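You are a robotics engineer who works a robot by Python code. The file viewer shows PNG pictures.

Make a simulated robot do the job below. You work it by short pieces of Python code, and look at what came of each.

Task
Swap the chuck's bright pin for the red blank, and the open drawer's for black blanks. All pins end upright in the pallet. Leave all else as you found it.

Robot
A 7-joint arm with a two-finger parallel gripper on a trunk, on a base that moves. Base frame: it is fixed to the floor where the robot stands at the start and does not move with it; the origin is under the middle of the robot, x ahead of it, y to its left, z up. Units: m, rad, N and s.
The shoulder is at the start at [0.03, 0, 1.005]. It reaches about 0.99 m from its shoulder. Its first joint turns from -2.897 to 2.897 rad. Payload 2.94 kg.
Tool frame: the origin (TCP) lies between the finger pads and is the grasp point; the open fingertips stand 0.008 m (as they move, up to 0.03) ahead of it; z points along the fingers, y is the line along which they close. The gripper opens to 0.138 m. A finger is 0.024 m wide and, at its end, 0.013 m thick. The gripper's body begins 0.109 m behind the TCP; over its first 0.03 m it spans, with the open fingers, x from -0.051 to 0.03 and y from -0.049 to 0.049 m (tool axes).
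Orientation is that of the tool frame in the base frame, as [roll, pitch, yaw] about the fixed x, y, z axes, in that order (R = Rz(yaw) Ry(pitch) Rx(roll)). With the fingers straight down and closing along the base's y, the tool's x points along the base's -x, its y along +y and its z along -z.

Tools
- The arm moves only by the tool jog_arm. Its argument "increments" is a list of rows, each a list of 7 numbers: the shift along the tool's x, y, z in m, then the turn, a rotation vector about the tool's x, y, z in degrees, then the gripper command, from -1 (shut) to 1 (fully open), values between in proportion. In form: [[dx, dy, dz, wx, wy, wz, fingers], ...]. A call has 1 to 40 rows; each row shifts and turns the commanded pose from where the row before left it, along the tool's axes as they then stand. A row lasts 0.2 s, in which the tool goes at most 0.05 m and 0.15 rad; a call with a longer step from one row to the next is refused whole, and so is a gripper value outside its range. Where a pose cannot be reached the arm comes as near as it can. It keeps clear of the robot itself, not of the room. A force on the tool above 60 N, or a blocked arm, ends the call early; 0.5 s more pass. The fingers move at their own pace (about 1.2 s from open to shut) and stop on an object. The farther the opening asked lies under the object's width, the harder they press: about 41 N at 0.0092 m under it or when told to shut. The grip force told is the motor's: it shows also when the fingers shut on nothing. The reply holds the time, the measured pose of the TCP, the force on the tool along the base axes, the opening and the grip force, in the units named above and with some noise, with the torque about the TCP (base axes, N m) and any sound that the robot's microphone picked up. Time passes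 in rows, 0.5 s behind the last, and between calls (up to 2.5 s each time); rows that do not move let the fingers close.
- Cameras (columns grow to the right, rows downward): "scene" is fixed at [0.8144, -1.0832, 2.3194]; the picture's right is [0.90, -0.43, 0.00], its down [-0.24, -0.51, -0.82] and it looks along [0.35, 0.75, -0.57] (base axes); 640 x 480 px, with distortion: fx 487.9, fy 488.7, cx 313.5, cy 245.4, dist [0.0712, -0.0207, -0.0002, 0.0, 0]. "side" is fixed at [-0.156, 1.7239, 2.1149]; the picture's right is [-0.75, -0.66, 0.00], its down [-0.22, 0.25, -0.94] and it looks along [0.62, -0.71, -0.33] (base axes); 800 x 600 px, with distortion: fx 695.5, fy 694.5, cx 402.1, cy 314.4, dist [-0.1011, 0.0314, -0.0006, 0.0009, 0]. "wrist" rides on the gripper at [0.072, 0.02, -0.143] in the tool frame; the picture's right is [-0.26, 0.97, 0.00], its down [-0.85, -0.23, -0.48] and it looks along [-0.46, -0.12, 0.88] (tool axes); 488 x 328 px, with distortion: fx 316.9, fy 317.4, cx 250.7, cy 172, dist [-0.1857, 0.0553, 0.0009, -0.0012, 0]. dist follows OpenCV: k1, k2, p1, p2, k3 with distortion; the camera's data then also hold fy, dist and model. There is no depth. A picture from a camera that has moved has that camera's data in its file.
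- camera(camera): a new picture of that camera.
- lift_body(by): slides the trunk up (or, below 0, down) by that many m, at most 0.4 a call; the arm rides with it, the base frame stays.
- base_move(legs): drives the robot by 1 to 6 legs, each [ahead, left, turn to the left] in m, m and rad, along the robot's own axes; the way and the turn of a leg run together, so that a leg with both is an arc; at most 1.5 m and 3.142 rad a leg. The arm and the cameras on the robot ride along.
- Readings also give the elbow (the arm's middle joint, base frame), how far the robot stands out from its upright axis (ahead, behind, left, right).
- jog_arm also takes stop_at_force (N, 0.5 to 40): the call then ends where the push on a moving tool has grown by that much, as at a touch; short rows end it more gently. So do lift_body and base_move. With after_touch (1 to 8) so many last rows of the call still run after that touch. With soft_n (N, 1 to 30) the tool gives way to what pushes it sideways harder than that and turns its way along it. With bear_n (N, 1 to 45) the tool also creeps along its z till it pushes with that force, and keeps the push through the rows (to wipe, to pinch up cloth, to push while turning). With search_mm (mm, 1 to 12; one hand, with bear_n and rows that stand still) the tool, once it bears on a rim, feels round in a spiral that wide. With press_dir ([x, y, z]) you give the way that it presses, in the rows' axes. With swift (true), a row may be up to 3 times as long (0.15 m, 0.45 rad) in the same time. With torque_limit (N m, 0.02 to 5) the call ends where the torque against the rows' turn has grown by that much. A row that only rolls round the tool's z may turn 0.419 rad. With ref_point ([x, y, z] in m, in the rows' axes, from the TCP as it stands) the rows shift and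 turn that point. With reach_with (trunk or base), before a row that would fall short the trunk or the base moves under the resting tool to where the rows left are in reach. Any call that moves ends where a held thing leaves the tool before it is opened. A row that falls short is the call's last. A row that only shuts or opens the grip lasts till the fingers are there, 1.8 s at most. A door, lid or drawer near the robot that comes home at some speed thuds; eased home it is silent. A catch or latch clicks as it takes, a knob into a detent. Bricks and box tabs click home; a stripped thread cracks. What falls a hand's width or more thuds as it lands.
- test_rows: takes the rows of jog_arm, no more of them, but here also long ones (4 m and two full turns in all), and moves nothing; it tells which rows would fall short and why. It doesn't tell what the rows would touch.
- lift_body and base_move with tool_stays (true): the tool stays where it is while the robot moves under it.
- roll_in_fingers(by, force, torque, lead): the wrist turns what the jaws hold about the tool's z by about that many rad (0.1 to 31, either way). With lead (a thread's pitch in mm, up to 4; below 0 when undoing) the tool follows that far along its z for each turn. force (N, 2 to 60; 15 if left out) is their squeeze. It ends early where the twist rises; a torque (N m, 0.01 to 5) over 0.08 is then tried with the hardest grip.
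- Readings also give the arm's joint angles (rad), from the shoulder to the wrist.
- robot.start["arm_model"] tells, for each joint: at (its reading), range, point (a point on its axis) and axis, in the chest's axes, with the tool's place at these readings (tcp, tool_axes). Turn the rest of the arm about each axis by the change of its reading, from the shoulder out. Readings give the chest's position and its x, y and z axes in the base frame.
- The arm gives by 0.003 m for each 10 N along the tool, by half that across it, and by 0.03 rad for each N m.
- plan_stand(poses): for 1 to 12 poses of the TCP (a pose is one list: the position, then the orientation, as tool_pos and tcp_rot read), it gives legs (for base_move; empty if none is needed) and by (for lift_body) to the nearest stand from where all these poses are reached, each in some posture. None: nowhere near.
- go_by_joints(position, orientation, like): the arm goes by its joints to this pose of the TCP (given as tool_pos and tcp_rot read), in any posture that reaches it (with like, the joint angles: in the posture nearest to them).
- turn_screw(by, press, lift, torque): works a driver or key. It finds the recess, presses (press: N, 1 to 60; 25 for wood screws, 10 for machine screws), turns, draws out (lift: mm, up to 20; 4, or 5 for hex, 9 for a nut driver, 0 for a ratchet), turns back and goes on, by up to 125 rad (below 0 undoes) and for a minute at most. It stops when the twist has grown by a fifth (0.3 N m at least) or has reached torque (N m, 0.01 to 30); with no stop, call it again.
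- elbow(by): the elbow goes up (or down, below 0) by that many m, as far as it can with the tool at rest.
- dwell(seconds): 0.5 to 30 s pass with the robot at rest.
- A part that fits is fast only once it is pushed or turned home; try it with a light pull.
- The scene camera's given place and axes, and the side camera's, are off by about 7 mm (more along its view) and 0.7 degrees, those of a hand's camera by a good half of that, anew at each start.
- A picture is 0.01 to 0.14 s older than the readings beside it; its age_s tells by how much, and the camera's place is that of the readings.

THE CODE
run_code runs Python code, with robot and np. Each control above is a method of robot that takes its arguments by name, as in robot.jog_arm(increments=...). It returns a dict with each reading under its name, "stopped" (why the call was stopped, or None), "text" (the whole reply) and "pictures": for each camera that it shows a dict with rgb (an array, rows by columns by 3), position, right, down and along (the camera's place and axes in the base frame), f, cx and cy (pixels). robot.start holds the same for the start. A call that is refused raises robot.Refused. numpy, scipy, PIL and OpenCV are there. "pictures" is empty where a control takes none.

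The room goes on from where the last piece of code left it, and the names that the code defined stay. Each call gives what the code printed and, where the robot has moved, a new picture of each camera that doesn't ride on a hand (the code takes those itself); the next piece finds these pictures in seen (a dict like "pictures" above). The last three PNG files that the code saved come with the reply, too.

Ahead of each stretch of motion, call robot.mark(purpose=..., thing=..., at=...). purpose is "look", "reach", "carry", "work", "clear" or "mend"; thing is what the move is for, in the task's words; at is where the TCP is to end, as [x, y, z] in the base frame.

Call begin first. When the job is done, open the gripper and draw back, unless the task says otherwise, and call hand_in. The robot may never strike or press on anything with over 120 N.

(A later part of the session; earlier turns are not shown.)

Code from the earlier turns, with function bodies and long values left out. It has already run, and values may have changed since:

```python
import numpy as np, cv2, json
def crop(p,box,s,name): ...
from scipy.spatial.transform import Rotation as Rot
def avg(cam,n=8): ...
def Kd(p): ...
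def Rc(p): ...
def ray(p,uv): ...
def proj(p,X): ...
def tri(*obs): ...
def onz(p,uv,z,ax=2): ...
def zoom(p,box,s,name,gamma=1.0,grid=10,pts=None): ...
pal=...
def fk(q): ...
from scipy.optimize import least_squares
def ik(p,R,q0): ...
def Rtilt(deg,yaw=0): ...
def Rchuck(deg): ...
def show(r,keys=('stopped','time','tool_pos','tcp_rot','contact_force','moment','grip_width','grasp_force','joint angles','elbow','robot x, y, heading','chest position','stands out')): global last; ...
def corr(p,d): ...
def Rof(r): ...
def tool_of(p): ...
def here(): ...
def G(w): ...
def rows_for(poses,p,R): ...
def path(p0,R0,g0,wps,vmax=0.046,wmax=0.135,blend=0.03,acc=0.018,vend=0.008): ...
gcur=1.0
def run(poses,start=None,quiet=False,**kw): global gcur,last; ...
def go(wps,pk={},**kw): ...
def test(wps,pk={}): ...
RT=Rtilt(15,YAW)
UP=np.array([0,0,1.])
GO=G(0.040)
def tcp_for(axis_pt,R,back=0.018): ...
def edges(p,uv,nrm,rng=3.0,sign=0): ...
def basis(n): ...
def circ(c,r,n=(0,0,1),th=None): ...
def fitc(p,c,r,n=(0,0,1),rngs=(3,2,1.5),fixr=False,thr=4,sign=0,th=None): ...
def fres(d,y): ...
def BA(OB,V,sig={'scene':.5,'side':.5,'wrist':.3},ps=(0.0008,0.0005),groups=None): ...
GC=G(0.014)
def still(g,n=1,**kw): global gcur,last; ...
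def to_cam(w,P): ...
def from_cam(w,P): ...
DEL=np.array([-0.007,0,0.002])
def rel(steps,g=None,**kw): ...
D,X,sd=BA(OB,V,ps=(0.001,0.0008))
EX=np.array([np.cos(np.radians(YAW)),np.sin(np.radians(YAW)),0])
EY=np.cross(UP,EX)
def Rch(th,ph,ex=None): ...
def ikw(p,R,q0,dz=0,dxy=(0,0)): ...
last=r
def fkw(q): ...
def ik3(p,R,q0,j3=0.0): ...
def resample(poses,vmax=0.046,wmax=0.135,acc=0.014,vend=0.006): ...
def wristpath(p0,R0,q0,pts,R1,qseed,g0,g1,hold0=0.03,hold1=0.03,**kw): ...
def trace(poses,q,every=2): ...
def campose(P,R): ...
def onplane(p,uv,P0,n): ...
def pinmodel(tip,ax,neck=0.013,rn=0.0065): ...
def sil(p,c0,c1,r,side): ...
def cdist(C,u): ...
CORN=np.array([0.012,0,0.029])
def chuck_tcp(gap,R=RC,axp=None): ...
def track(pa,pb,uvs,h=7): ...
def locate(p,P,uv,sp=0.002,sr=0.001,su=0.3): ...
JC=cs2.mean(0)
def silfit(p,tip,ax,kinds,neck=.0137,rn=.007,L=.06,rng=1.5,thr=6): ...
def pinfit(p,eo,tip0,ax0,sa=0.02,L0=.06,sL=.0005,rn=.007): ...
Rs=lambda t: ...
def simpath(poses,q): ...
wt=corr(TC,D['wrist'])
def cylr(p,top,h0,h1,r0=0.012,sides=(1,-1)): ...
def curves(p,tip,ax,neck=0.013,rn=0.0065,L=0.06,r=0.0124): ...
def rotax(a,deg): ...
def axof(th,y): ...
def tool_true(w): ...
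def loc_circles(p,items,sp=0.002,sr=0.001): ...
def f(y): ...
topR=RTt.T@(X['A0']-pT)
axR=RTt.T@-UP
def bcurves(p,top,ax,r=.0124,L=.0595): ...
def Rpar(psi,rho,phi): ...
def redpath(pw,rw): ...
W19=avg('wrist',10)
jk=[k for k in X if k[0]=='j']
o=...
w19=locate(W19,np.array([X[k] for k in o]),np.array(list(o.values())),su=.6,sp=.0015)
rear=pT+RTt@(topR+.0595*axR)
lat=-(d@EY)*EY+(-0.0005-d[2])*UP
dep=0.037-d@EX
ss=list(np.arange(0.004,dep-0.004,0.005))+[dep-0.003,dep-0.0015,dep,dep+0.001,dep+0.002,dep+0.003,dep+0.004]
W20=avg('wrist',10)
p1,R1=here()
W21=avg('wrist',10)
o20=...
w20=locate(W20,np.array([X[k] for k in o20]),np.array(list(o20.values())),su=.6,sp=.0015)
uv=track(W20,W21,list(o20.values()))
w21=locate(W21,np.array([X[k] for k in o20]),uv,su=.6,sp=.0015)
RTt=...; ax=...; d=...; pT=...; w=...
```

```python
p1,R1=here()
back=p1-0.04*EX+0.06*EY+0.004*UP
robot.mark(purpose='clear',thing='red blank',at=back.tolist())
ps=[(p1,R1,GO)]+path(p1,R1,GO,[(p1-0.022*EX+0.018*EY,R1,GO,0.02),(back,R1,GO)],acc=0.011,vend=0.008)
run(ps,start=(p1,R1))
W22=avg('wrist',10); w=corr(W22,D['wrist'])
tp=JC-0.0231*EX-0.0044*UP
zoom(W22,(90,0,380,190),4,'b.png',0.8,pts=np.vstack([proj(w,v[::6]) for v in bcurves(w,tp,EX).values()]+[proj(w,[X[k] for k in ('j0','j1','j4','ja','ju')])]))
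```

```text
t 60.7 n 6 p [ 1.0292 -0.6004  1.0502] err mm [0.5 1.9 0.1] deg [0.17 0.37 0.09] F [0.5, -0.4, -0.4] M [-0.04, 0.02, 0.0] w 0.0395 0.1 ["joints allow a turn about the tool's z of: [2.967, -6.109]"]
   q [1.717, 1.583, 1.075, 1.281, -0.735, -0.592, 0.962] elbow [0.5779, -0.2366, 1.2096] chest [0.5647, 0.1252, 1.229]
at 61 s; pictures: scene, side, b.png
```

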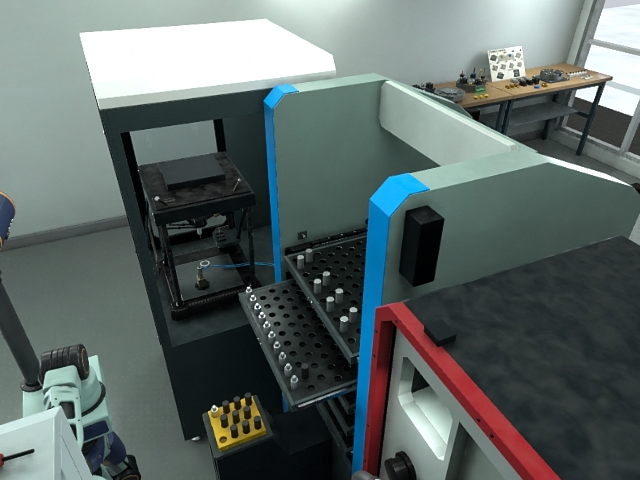

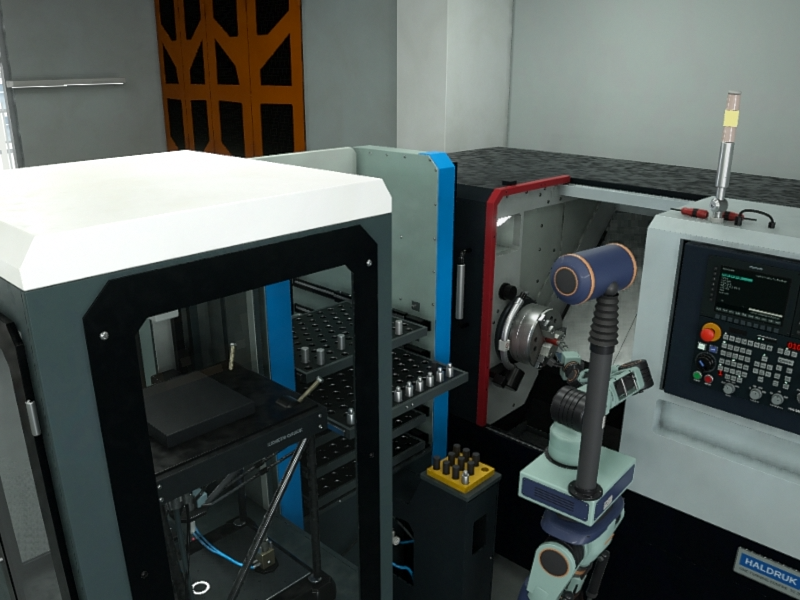

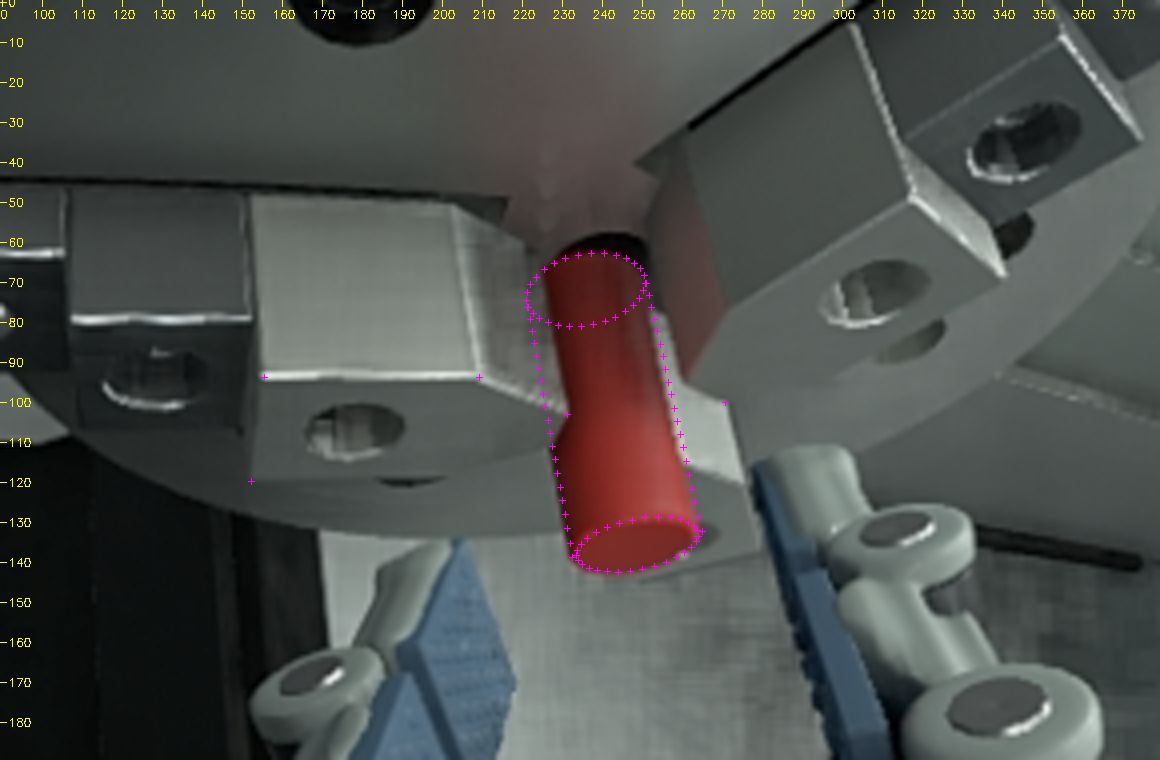

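```python
for nm,uv in dict(k_center=(313.5,133),k_outer=(333.3,135),k_front=(316,125.7),k_back=(314,146.5),tip_outer=(302,112.5),tip_outer2=(305,128),k2_center=(339,176),k2_outer=(365,180),Lk_center=(167,168),Lk_outer=(152,176),Ltip=(183,141)).items():
    print(nm,[ (onz(wt,uv,x,0)*1e3).round(1) for x in (0.012,0.0135)])
# drawer lattice
def lat_xy(x,r,i):
    c,s=np.cos(x[2]),np.sin(x[2]); a=(r-1)*x[3]; b=(i-(0.5 if r%2==0 else 0))*x[4]
    return np.array([x[0]+c*a-s*b,x[1]+s*a+c*b])
it=[(2,i,'H2_%d'%i) for i in range(5)]+[(3,i,'H3_%d'%i) for i in (2,3,4)]+[(1,i,'P%d'%i) for i in range(3)]
s=least_squares(lambda x:np.concatenate([lat_xy(x,r,i)-X[k][:2] for r,i,k in it])*1e3,[1.208,-.1126,-.035,.047,.0533]); LAT=s.x; print(LAT,np.degrees(LAT[2]),s.fun.round(1))
print([ (lat_xy(LAT,1,i)-X['P%d'%i][:2]).round(4) for i in (3,4,5,9)])
def pl_xy(x,k):
    r='ABC'.index(k[0]); a=(int(k[1])+(0.5 if r==1 else 0))*x[3]; b=r*x[4]; c,s=np.cos(x[2]),np.sin(x[2]); return np.array([x[0]+c*a-s*b,x[1]+s*a+c*b])
s=least_squares(lambda x:np.concatenate([pl_xy(x,k)-X[k][:2] for k in pal])*1e3,[.973,-.018,-.035,.042,.054]); PL=s.x; print(PL,np.degrees(PL[2]),s.fun.round(1))
print(X['H2_1'],X['P1'],X['dc'])
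```

```text
k_center [array([12. , 33.8, -7.3]), array([ 13.5,  33.5, -10.8])]
k_outer [array([ 12. ,  41. , -14.2]), array([ 13.5,  40.5, -17.5])]
k_front [array([12. , 36.4,  0.2]), array([13.5, 35.9, -3.5])]
k_back [array([ 12. ,  31.6, -20.6]), array([ 13.5,  31.3, -23.7])]
tip_outer [array([12. , 33.2, 22.4]), array([13.5, 32.8, 18.1])]
tip_outer2 [array([12. , 31.3,  0.6]), array([13.5, 31. , -3.1])]
k2_center [array([ 12. ,  35.3, -46.5]), array([ 13.5,  34.9, -48.9])]
k2_outer [array([ 12. ,  42.2, -52.3]), array([ 13.5,  41.6, -54.6])]
Lk_center [array([ 12. , -35. ,  -5.4]), array([ 13.5, -33.4,  -8.9])]
Lk_outer [array([ 12. , -41.4, -10. ]), array([ 13.5, -39.7, -13.5])]
Ltip [array([ 12. , -33.3,  26.1]), array([ 13.5, -31.8,  21.7])]
[ 1.2078 -0.1122 -0.0377  0.0468  0.0532] -2.159104408429493 [ 0.   0.2 -0.1 -0.   0.1 -0.2  0.3  0.1  0.3  0.2 -0.2  0.  -0.   0.1 -0.   0.2 -0.1  0.4 -0.1 -0.2 -0.1 -0.8]
[array([0.0002, 0.    ]), array([ 0.0003, -0.0003]), array([-0.0006, -0.0014]), array([ 0.0004, -0.0021])]
[ 0.973  -0.0185 -0.0329  0.042   0.0543] -1.8847445852961155 [ 0.1 -0.2 -0.1 -0.  -0.1  0.2  0.1 -0.  -0.2 -0.  -0.1  0.1 -0.2  0.1  0.2 -0.1  0.   0.   0.1 -0.   0.2  0. ]
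[ 1.2557 -0.0874  1.0584] [ 1.2099 -0.0588  1.1062] [ 1.1745 -0.1761  1.0646]
at 61 s; pictures: none, as the robot has not moved
```

```python
def edges(p,uv,nrm,rng=3.0,sign=0):
    if 'f32' not in p or p.get('f32id') is not p['rgb']: p['f32']=p['rgb'].astype(np.float32); p['f32id']=p['rgb']
    img=p['f32']; t=np.arange(-rng-1,rng+1.01,0.25)
    pts=uv[:,None,:]+t[None,:,None]*nrm[:,None,:]; tg=np.c_[-nrm[:,1],nrm[:,0]]
    prof=np.mean([cv2.remap(img,(pts[...,0]+o*tg[:,None,0]).astype(np.float32),(pts[...,1]+o*tg[:,None,1]).astype(np.float32),cv2.INTER_CUBIC,borderMode=cv2.BORDER_REPLICATE) for o in (-.7,0,.7)],0)
    g=prof[:,4:]-prof[:,:-4]; tt=t[2:-2]
    m=np.linalg.norm(g,axis=2) if sign==0 else np.maximum(0,sign*g.sum(2))/1.73
    i=np.argmax(m[:,1:-1],1)+1; a,b,c=[m[np.arange(len(i)),i+k] for k in (-1,0,1)]
    off=tt[i]+0.25*np.clip((a-c)/(2*(a-2*b+c)-1e-9),-1,1)
    ok=(b>=a)&(b>=c)&(uv[:,0]>3)&(uv[:,0]<img.shape[1]-4)&(uv[:,1]>3)&(uv[:,1]<img.shape[0]-4)
    return uv+off[:,None]*nrm,b*ok
ZD=1.0584; ZDT=1.1062; ZPT=0.8521; ZPAL=0.8085; LEN=0.0595
def dh(r,i): return np.r_[lat_xy(LAT,r,i),ZD]
def ph(k): return np.r_[pl_xy(PL,k),ZPAL]
# what stands where: kind and top centre
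DR={(1,i):('pin',np.r_[dh(1,i)[:2],ZDT]) for i in range(10)}; DR[(2,1)]=('blank',np.r_[dh(2,1)[:2]+[.0008,-.0008],ZDT])
PA={k:('blank',np.r_[ph(k)[:2],ZPT]) for k in pal if k not in('A0','C0')}; PA['C0']=('pin',np.r_[ph('C0')[:2],ZPT])
RTOP=dict(pin=0.0060,blank=0.0122); DEPTH=dict(pin=0.0175,blank=0.014)
p1,R1=here(); q1=np.array(last['joint angles'])
g1=tcp_for(DR[(1,1)][1]-DEPTH['pin']*UP,RT); hv=g1+0.04*UP; print(g1)
ps=wristpath(p1,R1,q1,[(np.array([1.03,-0.52,1.075]),0.05),(np.array([1.09,-0.27,1.17]),0.12),(hv+0.035*UP,0.035),(hv,0)],RT,[0.3,.7,0,1.2,0.1,1.0,-.3],GO,GO,hold0=0.0,hold1=0.02)
simpath(ps,q1); trace(ps,q1); print(robot.test_rows(increments=rows_for(ps,p1,R1))['text'])
```

```text
[ 1.2051 -0.0589  1.1061]
ends [ 1.72  1.57  1.08  1.29 -0.72 -0.59  0.95] [ 0.34  0.59  0.    1.3   0.09  1.   -0.33] 0.0 0.0 max j4 1.8
n 23 end q [ 0.88  0.77  0.93  1.33 -0.64  1.07  0.11] max err 0.0 min edge 0.1 min elbow x 0.56 max j4 1.8 max step 0.13
[ 1.029 -0.594  1.052] z [ 0.7  -0.71 -0.02] [ 1.73  1.54  1.06  1.32 -0.71 -0.58  0.94] 0.0 elb [ 0.57 -0.24  1.22] wr [ 0.84 -0.4   1.06] cam [ 0.98 -0.44  1.07]
[ 1.03  -0.562  1.062] z [ 0.76 -0.64 -0.12] [ 1.77  1.4   1.    1.46 -0.67 -0.49  0.87] 0.0 elb [ 0.56 -0.23  1.27] wr [ 0.82 -0.39  1.1 ] cam [ 0.97 -0.41  1.09]
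[ 1.032 -0.522  1.075] z [ 0.79 -0.56 -0.26] [ 1.76  1.21  0.92  1.58 -0.62 -0.38  0.79] 0.0 elb [ 0.56 -0.22  1.33] wr [ 0.82 -0.37  1.14] cam [ 0.96 -0.38  1.11]
[ 1.039 -0.484  1.089] z [ 0.78 -0.5  -0.39] [ 1.7   1.02  0.84  1.66 -0.58 -0.27  0.73] 0.0 elb [ 0.58 -0.19  1.39] wr [ 0.83 -0.35  1.19] cam [ 0.96 -0.35  1.13]
[ 1.049 -0.443  1.104] z [ 0.73 -0.45 -0.51] [ 1.6   0.83  0.75  1.72 -0.56 -0.16  0.68] 0.0 elb [ 0.61 -0.16  1.45] wr [ 0.85 -0.32  1.25] cam [ 0.96 -0.31  1.15]
[ 1.06  -0.396  1.122] z [ 0.67 -0.41 -0.62] [ 1.48  0.67  0.68  1.77 -0.58 -0.01  0.64] 0.0 elb [ 0.64 -0.12  1.49] wr [ 0.88 -0.28  1.29] cam [ 0.97 -0.27  1.17]
[ 1.075 -0.339  1.143] z [ 0.59 -0.38 -0.71] [ 1.37  0.55  0.67  1.8  -0.63  0.17  0.61] 0.0 elb [ 0.66 -0.08  1.52] wr [ 0.92 -0.23  1.33] cam [ 0.98 -0.22  1.2 ]
[ 1.099 -0.269  1.161] z [ 0.51 -0.32 -0.8 ] [ 1.3   0.49  0.76  1.77 -0.64  0.41  0.51] 0.0 elb [ 0.67 -0.05  1.53] wr [ 0.96 -0.18  1.38] cam [ 0.99 -0.17  1.23]
[ 1.133 -0.193  1.173] z [ 0.44 -0.22 -0.87] [ 1.2   0.52  0.86  1.67 -0.62  0.66  0.37] 0.0 elb [ 0.69 -0.05  1.52] wr [ 1.01 -0.13  1.41] cam [ 1.02 -0.12  1.26]
[ 1.173 -0.118  1.178] z [ 0.36 -0.1  -0.93] [ 1.05  0.62  0.92  1.5  -0.61  0.9   0.23] 0.0 elb [ 0.73 -0.06  1.5 ] wr [ 1.07 -0.09  1.43] cam [ 1.06 -0.07  1.28]
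[ 1.205 -0.06   1.17 ] z [ 0.28 -0.02 -0.96] [ 0.89  0.74  0.94  1.32 -0.62  1.09  0.11] 0.0 elb [ 0.78 -0.06  1.48] wr [ 1.13 -0.06  1.43] cam [ 1.1  -0.03  1.29]
[ 1.205 -0.059  1.146] z [ 0.26 -0.01 -0.97] [ 0.88  0.77  0.93  1.33 -0.64  1.07  0.11] 0.0 elb [ 0.79 -0.06  1.47] wr [ 1.13 -0.06  1.41] cam [ 1.1  -0.03  1.27]
every row is in reach
at 61 s; pictures: scene, side
```

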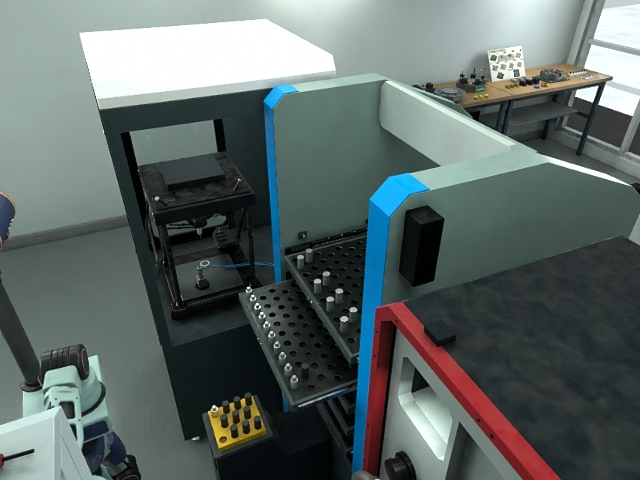

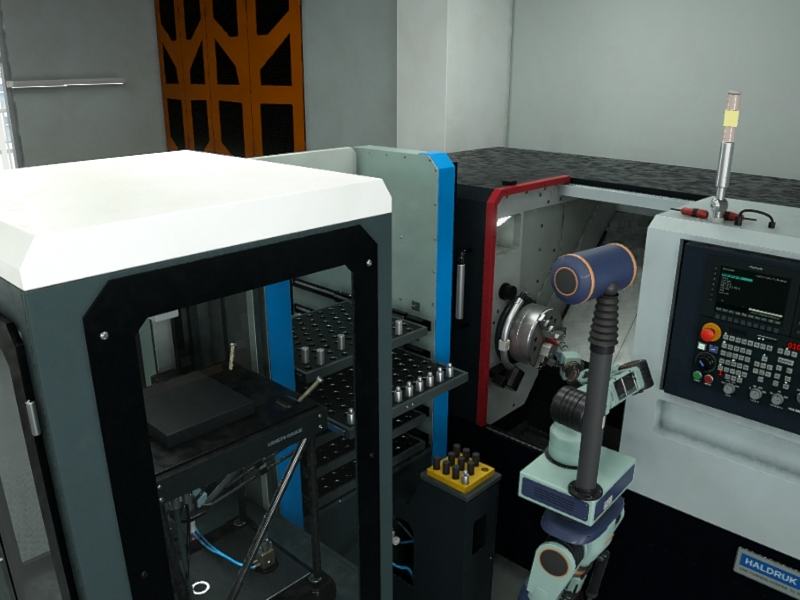

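```python
def located(region,n=6,skip=(),save=None,verbose=True):
    p=avg('wrist',n); w=corr(p,D['wrist'])
    if region=='drawer':
        items=[((r,i),dh(r,i),0.0130) for r in (1,2,3,4) for i in range(10 if r%2 else 11) if (r,i) not in DR]
        items+=[(k,v[1],RTOP[v[0]]) for k,v in DR.items() if k not in skip]
    else:
        items=[(k,ph(k),0.0134) for k in pal if k not in PA and k not in skip]+[(k,v[1],RTOP[v[0]]) for k,v in PA.items() if k not in skip]
    items=[it for it in items if (lambda q:12<q[0]<476 and 10<q[1]<318)(proj(w,it[1])[0]) and to_cam(w,it[1])[2]>0.05]
    wc=w
    for rn,(rngs) in enumerate(((4,2,1.2),(1.5,1.0))):
        P=[];uv=[];ks=[]
        for k,c0,r0 in items:
            try: c,r,md,ni,e=fitc(wc,c0,r0,rngs=rngs,thr=3)
            except Exception: continue
            if ni>=30 and md<0.33 and abs(r-r0)<0.0008: P.append(c0); uv.append(proj(wc,c)[0]); ks.append(k)
        if not P: break
        P=np.array(P);uv=np.array(uv)
        f=lambda d:np.r_[((proj(corr(w,d),P)-uv)/.35).ravel(),d[:3]/.0008,d[3:]/.0012]
        s=least_squares(f,np.zeros(6),x_scale=1e-3,loss='soft_l1'); wc=corr(w,s.x)
    if len(P)==0: print('NO FEATURES'); w['n']=0; return w
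    res=np.linalg.norm(s.fun[:-6].reshape(-1,2),axis=1)*.35
    if verbose: print('  loc',region,len(ks),'of',len(items),'d',(s.x*1e3).round(1),'res med/max',np.median(res).round(2),res.max().round(2))
    wc['n']=len(ks); wc['obs']=dict(zip(ks,uv)); wc['raw']=p
    if save: zoom(wc,(0,0,488,328),2,save,0.7,grid=0,pts=proj(wc,np.vstack([circ(c,r)[::5] for k,c,r in items])))
    return wc
robot.mark(purpose='reach',thing="drawer's bright pin",at=g1.tolist())
run(ps,start=(p1,R1))
w=located('drawer',save='a.png'); print(list(w['obs'])); pT,RTt=tool_true(w); print(pT,pT-hv,np.degrees(Rot.from_matrix(RTt@RT.T).as_rotvec()))
for k,uv in w['obs'].items():
    c=DR[k][1] if k in DR else dh(*k); print(k,((onz(w,uv,c[2])-c)*1e3).round(1),end='; ')
```

```text
t 65.8 n 23 p [ 1.206  -0.0616  1.146 ] err mm [ 0.9 -2.8 -0.1] deg [ 0.25 -0.14  0.03] F [-0.5, 0.0, 1.0] M [0.03, -0.01, 0.0] w 0.0395 0.0 ["joints allow a turn about the tool's z of: [3.665, -3.316]"]
   q [0.874, 0.771, 0.908, 1.337, -0.625, 1.051, 0.098] elbow [0.7853, -0.0569, 1.475] chest [0.5647, 0.1251, 1.2284]
  loc drawer 15 of 20 d [ 0.5 -0.9 -0.7  0.4  0.4 -1.8] res med/max 0.3 0.93
[(2, 0), (2, 3), (2, 4), (3, 1), (3, 3), (3, 4), (4, 1), (4, 2), (4, 4), (4, 5), (1, 0), (1, 1), (1, 2), (1, 3), (2, 1)]
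[ 1.2053 -0.061   1.1476] [ 0.0002 -0.0021  0.0015] [ 0.302  -0.1875  0.0334]
(2, 0) [-0.1  0.3  0. ]; (2, 3) [-0.7 -0.2  0. ]; (2, 4) [-0.7 -0.3  0. ]; (3, 1) [-0.1 -0.   0. ]; (3, 3) [-0.1 -0.1  0. ]; (3, 4) [-0.3 -0.2  0. ]; (4, 1) [0.2 0.1 0. ]; (4, 2) [-0.1 -0.2  0. ]; (4, 4) [-0.1 -0.1  0. ]; (4, 5) [ 0.1 -0.3  0. ]; (1, 0) [ 0.3 -0.5  0. ]; (1, 1) [ 0.3 -0.   0. ]; (1, 2) [0.2 0.3 0. ]; (1, 3) [0.1 0.6 0. ]; (2, 1) [0.1 0.2 0. ];
at 66 s; pictures: scene, side, a.png
```

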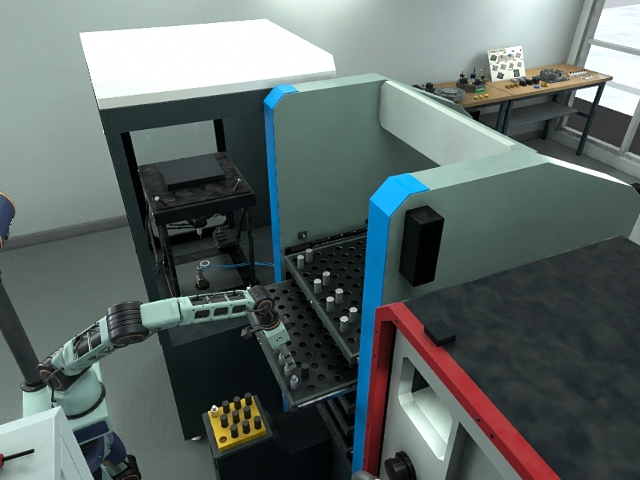

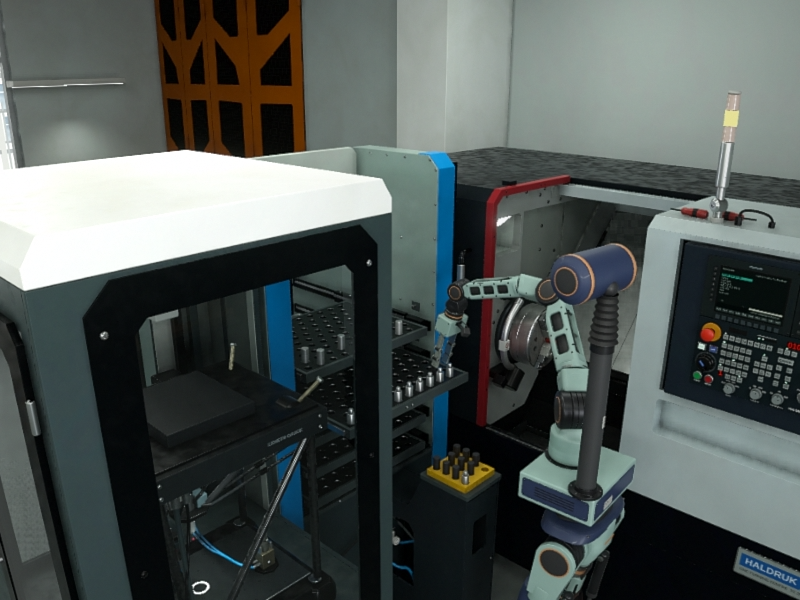

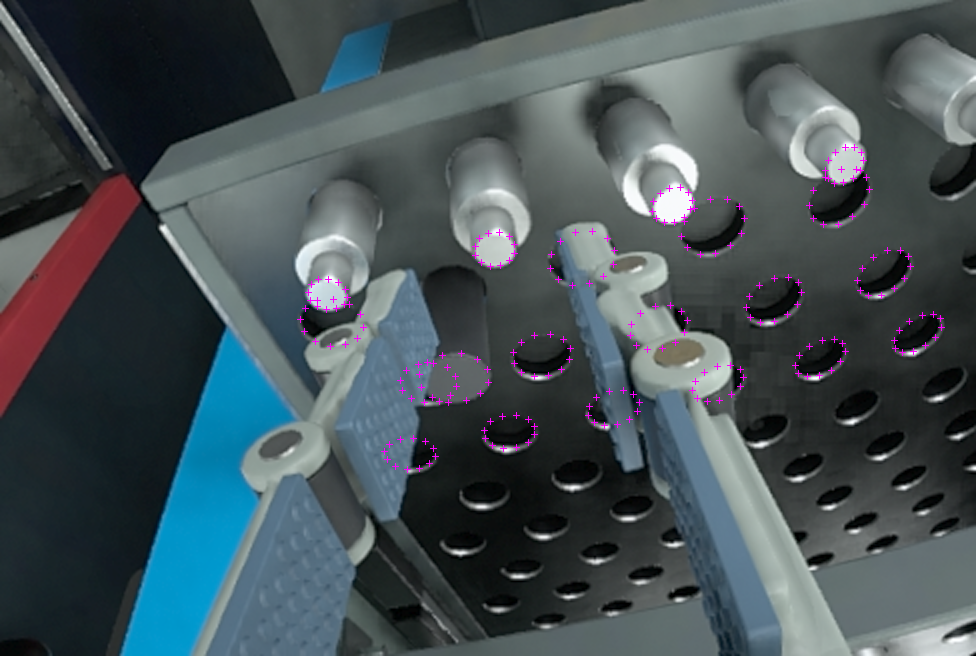

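```python
ZT={('drawer','pin'):1.1070,('drawer','blank'):1.1064,('pallet','pin'):0.8527,('pallet','blank'):0.8521}
LENK=dict(pin=0.060,blank=0.0594); SURF=dict(drawer=ZD,pallet=ZPAL)
for k in DR: DR[k][1][2]=ZT['drawer',DR[k][0]]
for k in PA: PA[k][1][2]=ZT['pallet',PA[k][0]]
MAP=dict(drawer=DR,pallet=PA); BIAS={}; STATE={}
def hole(region,k): return dh(*k) if region=='drawer' else ph(k)
def send(w,poses,**kw):
    """poses in true coordinates, from the located pose w"""
    global gcur,last
    p,R=tool_true(w); ps=[(P-np.cross(DEL,P-p),Q,g) for P,Q,g in poses]
    r=robot.jog_arm(increments=rows_for(ps,p,R),**kw); last=r; gcur=poses[-1][2]
    ex=[l for l in r['text'].split('\n') if l.split(':')[0] not in ('time','tool_pos','tcp_rot','contact_force','moment','grip_width','grasp_force','joint angles','elbow','trunk travel left (down, up)','robot x, y, heading','stands out','chest position','chest axes') and not l.startswith('joints allow')]
    print('t',r['time'],'rows',len(poses),'F',r['contact_force'],'w',r['grip_width'],r['grasp_force'],'j3,j4',r['joint angles'][2:4],[e[:60] if e.startswith('stopped in row') and 'as much as was asked' in e else e for e in ex])
    return r
def arrive(region,target,typ,skip=(),save=None):
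    w=located(region,skip=skip,save=save); assert w['n']>=2,'few features'
    p,R=tool_true(w); e=p-target; print('  arrival err',typ,(e*1e3).round(1),'deg',np.degrees(Rot.from_matrix(R@RT.T).as_rotvec()).round(2))
    if typ:
        n=BIAS.get(typ+'#',0)+1; BIAS[typ+'#']=n; BIAS[typ]=BIAS.get(typ,np.zeros(3))+e*max(0.35,0.7/n)
    STATE['w']=w; return w,e
def fit_top(w,kind,c0):
    c,r,md,n,e=fitc(w,c0,RTOP[kind],rngs=(3,1.5,1.0),thr=3); assert n>=22 and abs(r-RTOP[kind])<0.001,('top fit',r,md,n); return c
def grasp_pose(region,k):
    kind,top=MAP[region][k]; return tcp_for(top-DEPTH[kind]*UP,RT)
def close_on(region,k):
    kind,top=MAP[region][k]; w=STATE['w']; p,R=tool_true(w)
    c=fit_top(w,kind,top); e=R.T@(c-DEPTH[kind]*UP-p)-[0,0,.018]; print('  part in fingers (tool mm)',(e*1e3).round(1))
    assert abs(e[1])<0.005 and abs(e[0])<0.005 and abs(e[2])<0.004
    poses=[(p+R[:,1]*e[1],R,G(0.034)),(p+R[:,1]*e[1],R,GC)] if abs(e[1])>0.001 else [(p,R,GC)]
    r=send(w,poses); assert 0.0235<r['grip_width']<0.026 and r['grasp_force']>30,'grip'
    assert np.linalg.norm(r['contact_force'])<15
    w=located(region,skip=(k,)); assert w['n']>=2; p,R=tool_true(w); c=fit_top(w,kind,c)
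    STATE.update(w=w,kind=kind,top=R.T@(c-p),ax=R.T@-UP,px=proj(w,c)[0]); del MAP[region][k]
    print('  held',kind,'top in tool',(STATE['top']*1e3).round(1),'px',STATE['px'].round(1))
w=STATE['w']=located('drawer'); p,R=tool_true(w); g1=grasp_pose('drawer',(1,1))
robot.mark(purpose='reach',thing="drawer's bright pin",at=g1.tolist())
send(w,path(p,R,GO,[(g1+0.028*UP,RT,GO,0.01),(g1,RT,GO)],acc=0.012,vend=0.005))
arrive('drawer',g1,None,save='a.png')
close_on('drawer',(1,1))
zoom(STATE['w'],(120,40,380,240),4,'b.png',0.8)
```

```text
loc drawer 15 of 20 d [-0.2 -0.7 -0.5  0.5  0.7 -1.7] res med/max 0.27 0.55
t 67.0 rows 4 F [-0.4, -0.7, -0.6] w 0.0395 0.0 j3,j4 [0.862, 1.403] []
  loc drawer 12 of 19 d [ 0.1 -1.2 -0.2  0.5  0.8 -0.9] res med/max 0.37 0.93
  arrival err None [-1.   0.6  0.4] deg [-0.18  0.04 -0.02]
  part in fingers (tool mm) [-1.  -0.5  0.7]
t 68.1 rows 1 F [-0.3, 0.4, -0.2] w 0.0249 40.8 j3,j4 [0.862, 1.401] ['mean force: [0.2, 0.29, 0.13]']
  loc drawer 13 of 18 d [-0.2 -2.4 -0.5  0.3  0.8 -1. ] res med/max 0.3 0.85
  held pin top in tool [-5.5  0.   1.9] px [249.2 174.9]
at 68 s; pictures: scene, side, a.png, b.png
```

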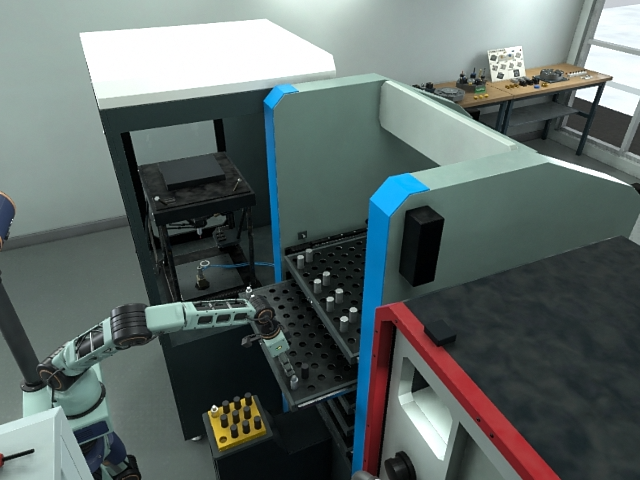

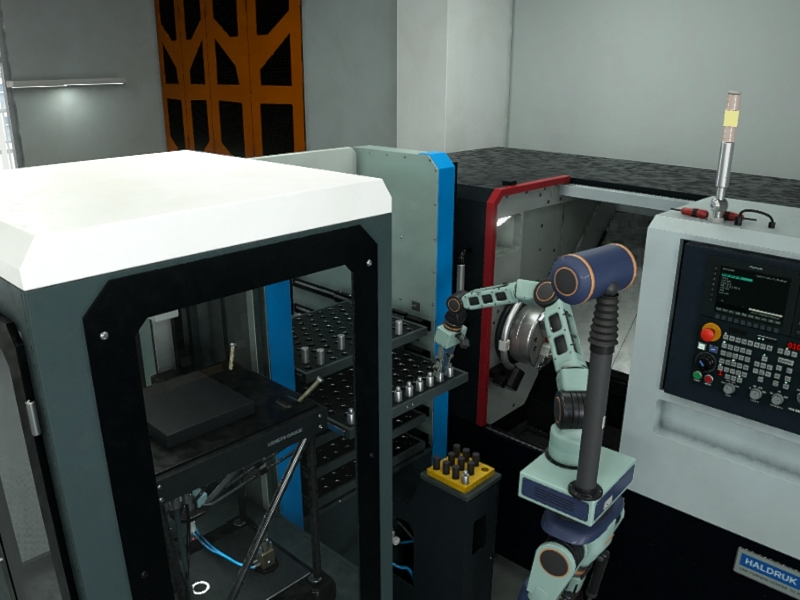

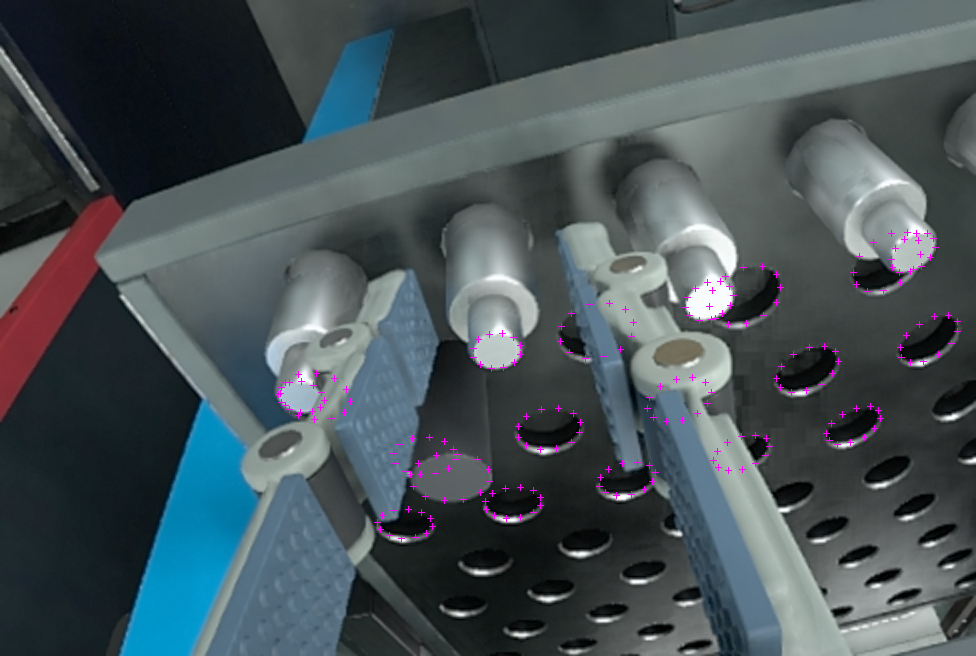

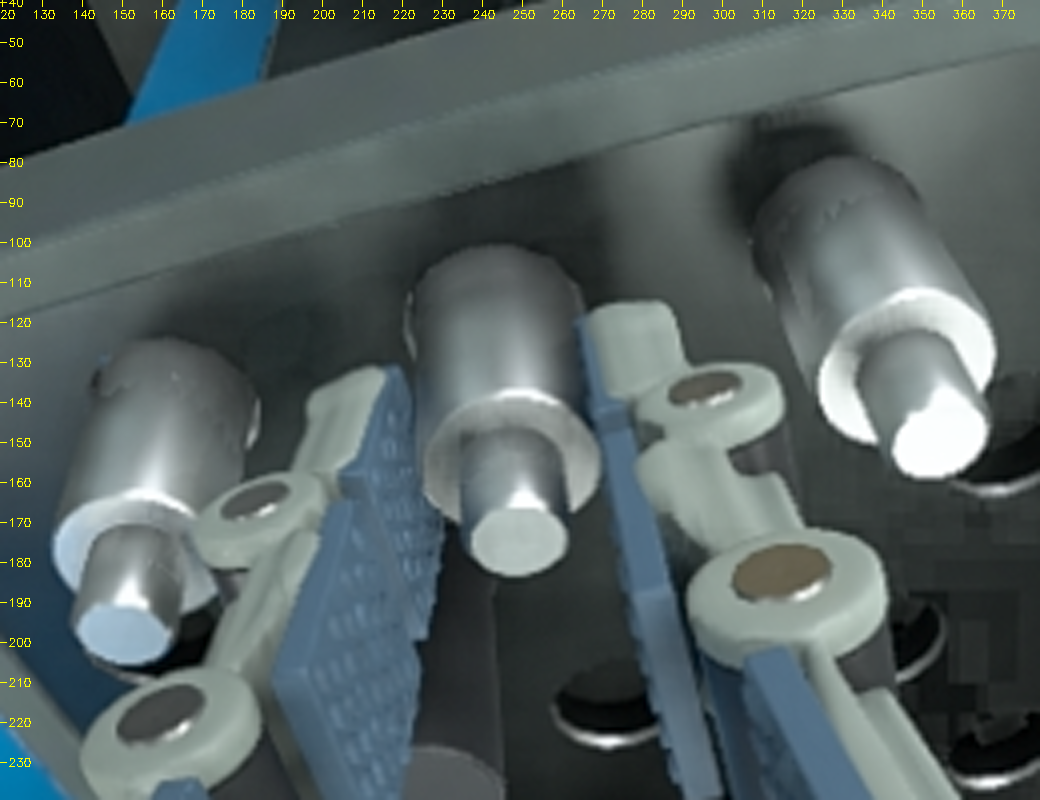

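```python
HOV=0.0065
def foot_t(): return STATE['top']+LENK[STATE['kind']]*STATE['ax']
def carry(region,k,typ,save=None):
    w=STATE['w']; p,R=tool_true(w); H=hole(region,k)
    tgt=H+HOV*UP-RT@foot_t(); hv=tgt-BIAS.get(typ,np.zeros(3)); g=gcur
    if region=='pallet':
        wps=[(p+0.062*UP,R,g,0.03),(np.array([1.105,p[1]+0.25*(hv[1]-p[1]),1.16]),RT,g,0.06),(hv+0.08*UP,RT,g,0.035),(hv,RT,g)]
    elif p[2]<1.0:
        wps=[(p+0.08*UP,R,g,0.035),(np.array([1.10,hv[1]+0.22*(p[1]-hv[1]),1.175]),RT,g,0.07),(hv+0.058*UP,RT,g,0.03),(hv,RT,g)]
    else:
        wps=[(p+0.078*UP,R,g,0.018),(hv+0.062*UP,RT,g,0.018),(hv,RT,g)]
    ps=path(p,R,g,wps,acc=0.012,vend=0.005)
    t=robot.test_rows(increments=rows_for(ps,p,R))['text']; assert 'every row' in t,t
    name={'pin':"drawer's bright pin",'blank':'black blank'}[STATE['kind']]
    robot.mark(purpose='carry',thing=name,at=(tgt-(HOV+(0.0155 if region=='pallet' else 0.0115))*UP).tolist())
    r=send(w,ps); assert r['stopped'] is None and 0.0235<r['grip_width']<0.026
    w,e=arrive(region,tgt,typ,skip=(k,),save=save); p,R=tool_true(w)
    top=p+R@STATE['top']; c,rr,md,n,_=fitc(w,top,RTOP[STATE['kind']],rngs=(3,1.5,1.0),thr=3); sl=proj(w,c)[0]-STATE['px']
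    off=H-(p+R@foot_t()); print('  top px shift',sl.round(1),'(n %d)'%n,'foot->hole mm',(off*1e3).round(1)); STATE.update(off=off,slip=np.linalg.norm(sl),slipn=n)
    return w
def insert(region,k,typ):
    w=STATE['w']; p,R=tool_true(w); off=STATE['off']; h=-off[2]; dep=0.0155 if region=='pallet' else 0.0115
    assert np.linalg.norm(off[:2])<0.006 and 0.001<h<0.012
    lat=np.r_[off[:2],0]-BIAS.get(typ,np.zeros(3))*[1,1,0]
    zs=[max(h-0.004,0.0005),max(h-0.0015,0.001),h+0.0015]+list(np.linspace(h+0.0015,h+dep-0.002,4 if region=='pallet' else 3)[1:])+[h+dep,h+dep+0.0015,h+dep+0.003]
    r=send(w,[(p+lat-z*UP,R,gcur) for z in zs],stop_at_force=4)
    w=located(region,skip=(k,)); STATE['w']=w; p,R=tool_true(w); e=p+R@foot_t()-hole(region,k); print('  foot vs hole mm',(e*1e3).round(1))
    assert -e[2]>dep-0.003,'not in'
    n=BIAS.get(typ+'#',0)+1; BIAS[typ+'#']=n; BIAS[typ]=BIAS.get(typ,np.zeros(3))+e*[1,1,0]*max(0.3,0.5/n)
    kind=STATE['kind']; top=p+R@STATE['top']; MAP[region][k]=(kind,np.r_[top[:2],ZT[region,kind]]); STATE['placed']=(region,k)
w=carry('pallet','A0','toP',save='a.png')
zoom(w,(150,30,350,210),5,'b.png',0.8,pts=np.vstack([proj(w,circ(ph('A0'),.0134)),proj(wt,circ(foot_t()-.001*STATE['ax'],.0124,STATE['ax']))[::2]]))
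```

```text
t 71.6 rows 15 F [-0.1, 0.4, -2.4] w 0.0249 40.4 j3,j4 [-0.117, 2.321] []
  loc pallet 9 of 10 d [ 0.1 -0.3  1.  -1.3 -0.2 -0.2] res med/max 0.37 1.73
  arrival err toP [ 0.4  0.2 -0.6] deg [-0.23  0.03  0.04]
  top px shift [ 0.1 -0.1] (n 54) foot->hole mm [-0.4  0.  -5.9]
at 72 s; pictures: scene, side, a.png, b.png
```

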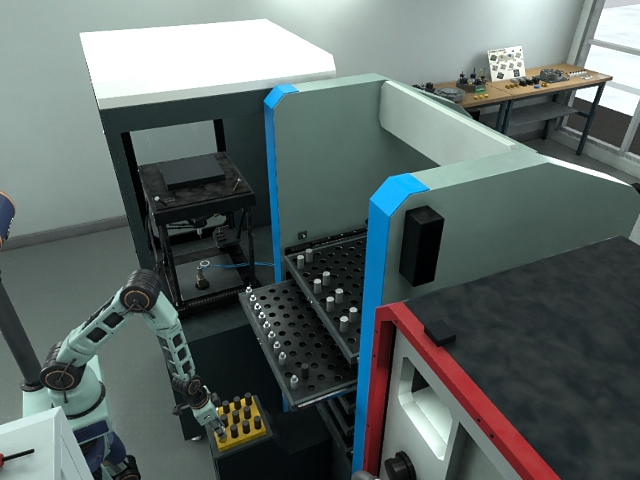

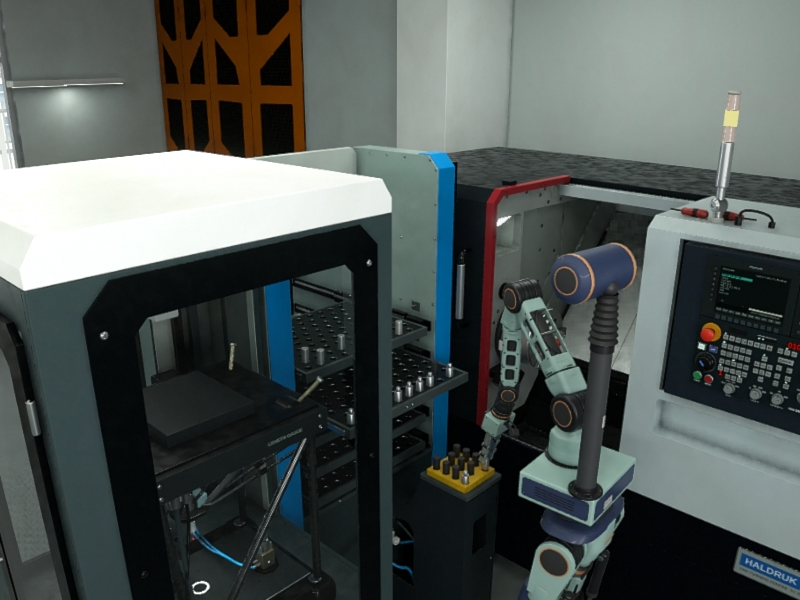

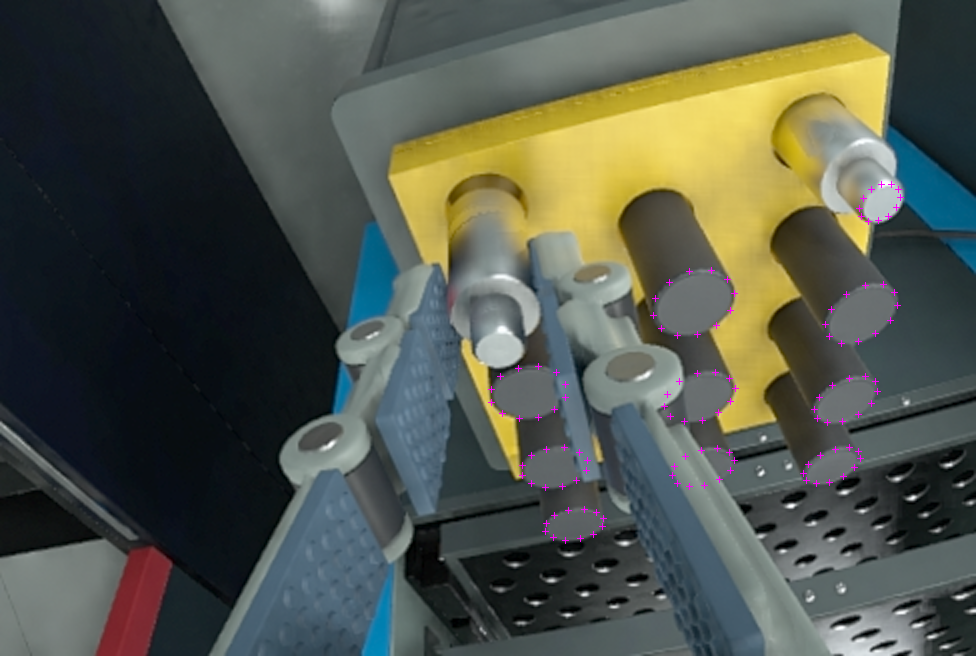

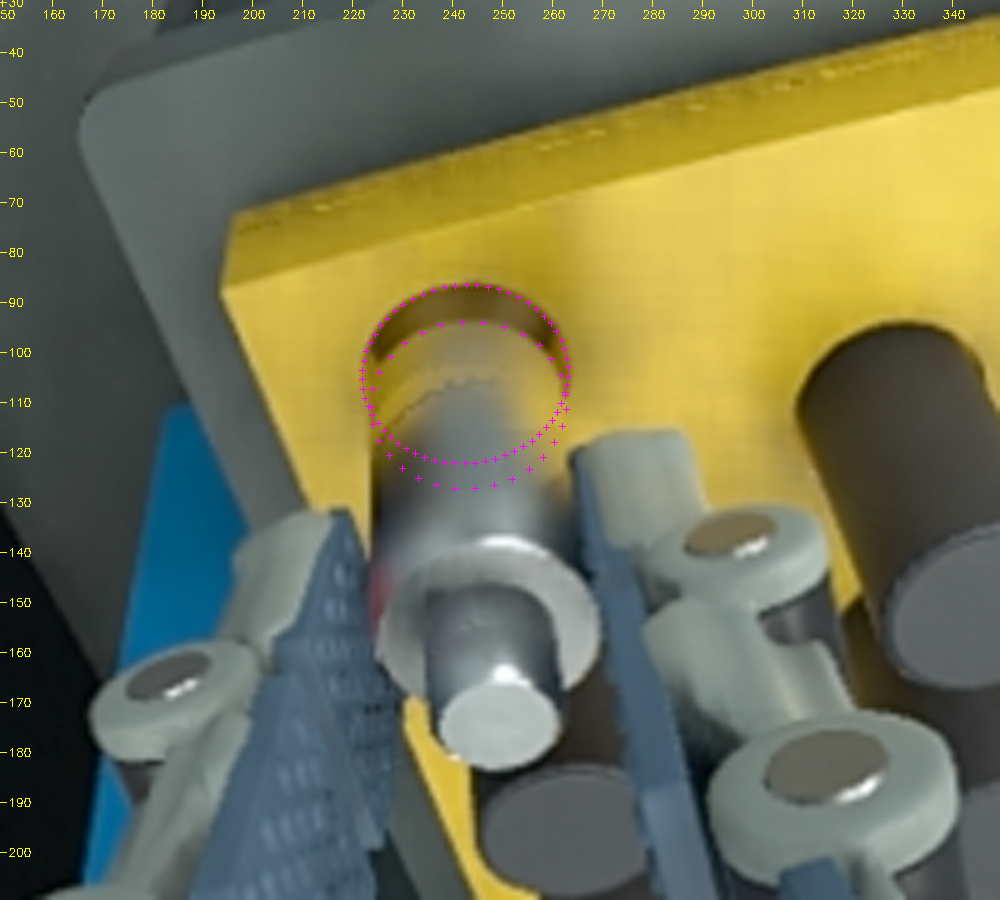

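```python
NEW=set([('pallet','C0')])
def refresh(region):
    w=STATE['w']
    for rg,k in list(NEW):
        if rg!=region or k not in MAP[rg]: continue
        kind,top=MAP[rg][k]; q=proj(w,top)[0]
        if not(14<q[0]<474 and 14<q[1]<314): continue
        try: c,r,md,n,e=fitc(w,top,RTOP[kind],rngs=(3,1.5,1.0),thr=3)
        except Exception: continue
        if n>=36 and abs(r-RTOP[kind])<0.0006:
            d=c-hole(rg,k); print('  placed',k,kind,'top vs hole mm',(d[:2]*1e3).round(1))
            if np.linalg.norm(d[:2])<0.003: MAP[rg][k]=(kind,c); NEW.discard((rg,k))
_located=located
def located(region,n=6,skip=(),save=None,verbose=True):
    return _located(region,n,tuple(skip)+tuple(k for rg,k in NEW if rg==region),save,verbose)
def hop(region,k,typ,save=None):
    w=STATE['w']; p,R=tool_true(w); tgt=grasp_pose(region,k); g=tgt-BIAS.get(typ,np.zeros(3)); NEW.add(STATE['placed'])
    zc=ZT[region,'pin']+0.029+0.016
    ps=[(p,R,G(0.038))]+path(p,R,G(0.038),[(np.r_[p[:2],zc],R,GO,0.016),(np.r_[g[:2],zc],RT,GO,0.016),(g,RT,GO)],acc=0.011,vend=0.004,vmax=0.04)
    robot.mark(purpose='reach',thing={'pin':"drawer's bright pin",'blank':'black blank'}[MAP[region][k][0]],at=tgt.tolist())
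    r=send(w,ps); assert r['stopped'] is None and np.linalg.norm(r['contact_force'])<3
    arrive(region,tgt,typ,save=save); refresh(region)
insert('pallet','A0','inP')
hop('pallet','A1','hopP',save='a.png')
close_on('pallet','A1')
```

```text
t 74.0 rows 9 F [-0.5, 0.1, -0.2] w 0.0249 40.9 j3,j4 [-0.183, 2.302] ['stopped in row 9: the force on the tool changed by as much a']
  loc pallet 8 of 9 d [-0.1 -0.4  1.5  0.2 -0.8 -0.9] res med/max 0.29 0.63
  foot vs hole mm [  0.3   0.8 -15.1]
t 76.3 rows 8 F [0.0, -0.1, -0.2] w 0.04 0.1 j3,j4 [-0.026, 2.176] []
  loc pallet 8 of 9 d [-0.1 -0.4  0.6 -0.1 -0.4  0.6] res med/max 0.16 1.55
  arrival err hopP [0.9 0.8 0.4] deg [ 0.03 -0.07  0.01]
  placed A0 pin top vs hole mm [0.8 0.5]
  placed C0 pin top vs hole mm [0.7 1.2]
  part in fingers (tool mm) [ 1.  -0.8  0.1]
t 77.1 rows 1 F [0.0, -0.8, 0.2] w 0.0247 40.3 j3,j4 [-0.028, 2.176] ['mean force: [0.1, -0.23, 0.07]']
  loc pallet 10 of 10 d [-0.3 -0.4  0.6 -0.3 -0.5  0.6] res med/max 0.14 1.31
  held blank top in tool [-2.6 -0.3  4.7] px [247.  167.4]
at 77 s; pictures: scene, side, a.png
```

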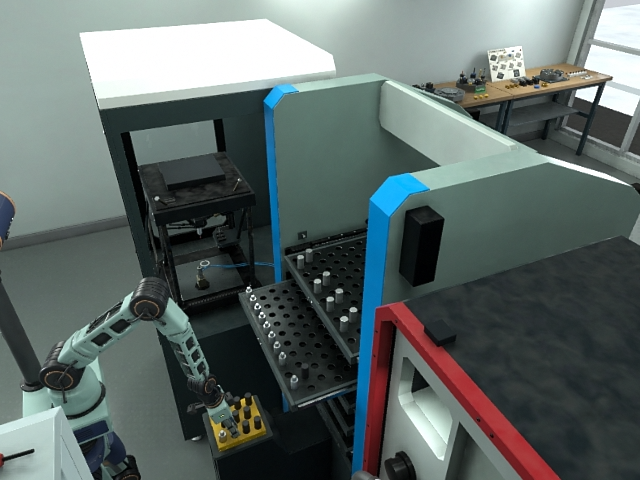

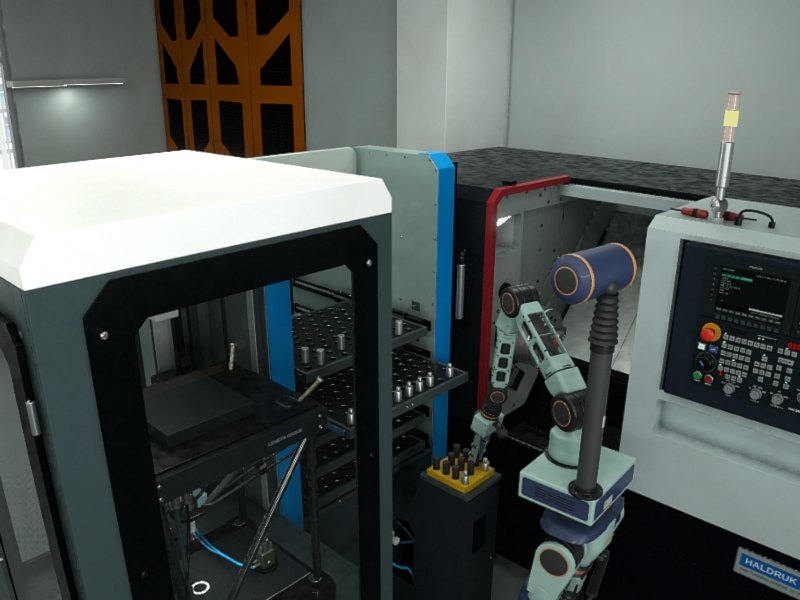

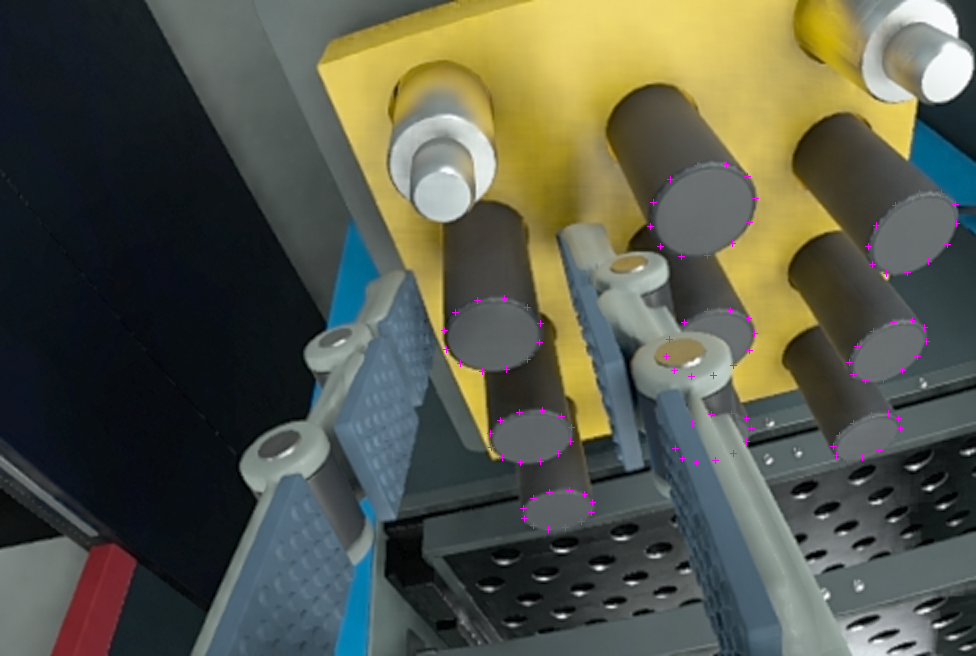

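```python
def holeview(w,region,k,name):
    zoom(w,(150,30,350,210),4,name,0.7,pts=np.vstack([proj(w,circ(hole(region,k),.0134 if region=='pallet' else .013))[::2],proj(wt,circ(foot_t()-.0005*STATE['ax'],.0124,STATE['ax']))[::3]]))
w=carry('drawer',(1,1),'toD',save='a.png'); holeview(w,'drawer',(1,1),'b.png')
```

```text
t 80.5 rows 15 F [0.0, 0.0, -2.5] w 0.0247 40.2 j3,j4 [0.925, 1.37] []
  loc drawer 14 of 20 d [-0.3 -1.  -0.2  0.5 -0.5 -0.4] res med/max 0.31 0.57
  arrival err toD [-1.3 -3.  -0.4] deg [ 0.11 -0.02 -0.08]
  top px shift [-0.4 -3.5] (n 36) foot->hole mm [ 1.3  2.9 -6.1]
at 81 s; pictures: scene, side, a.png, b.png
```

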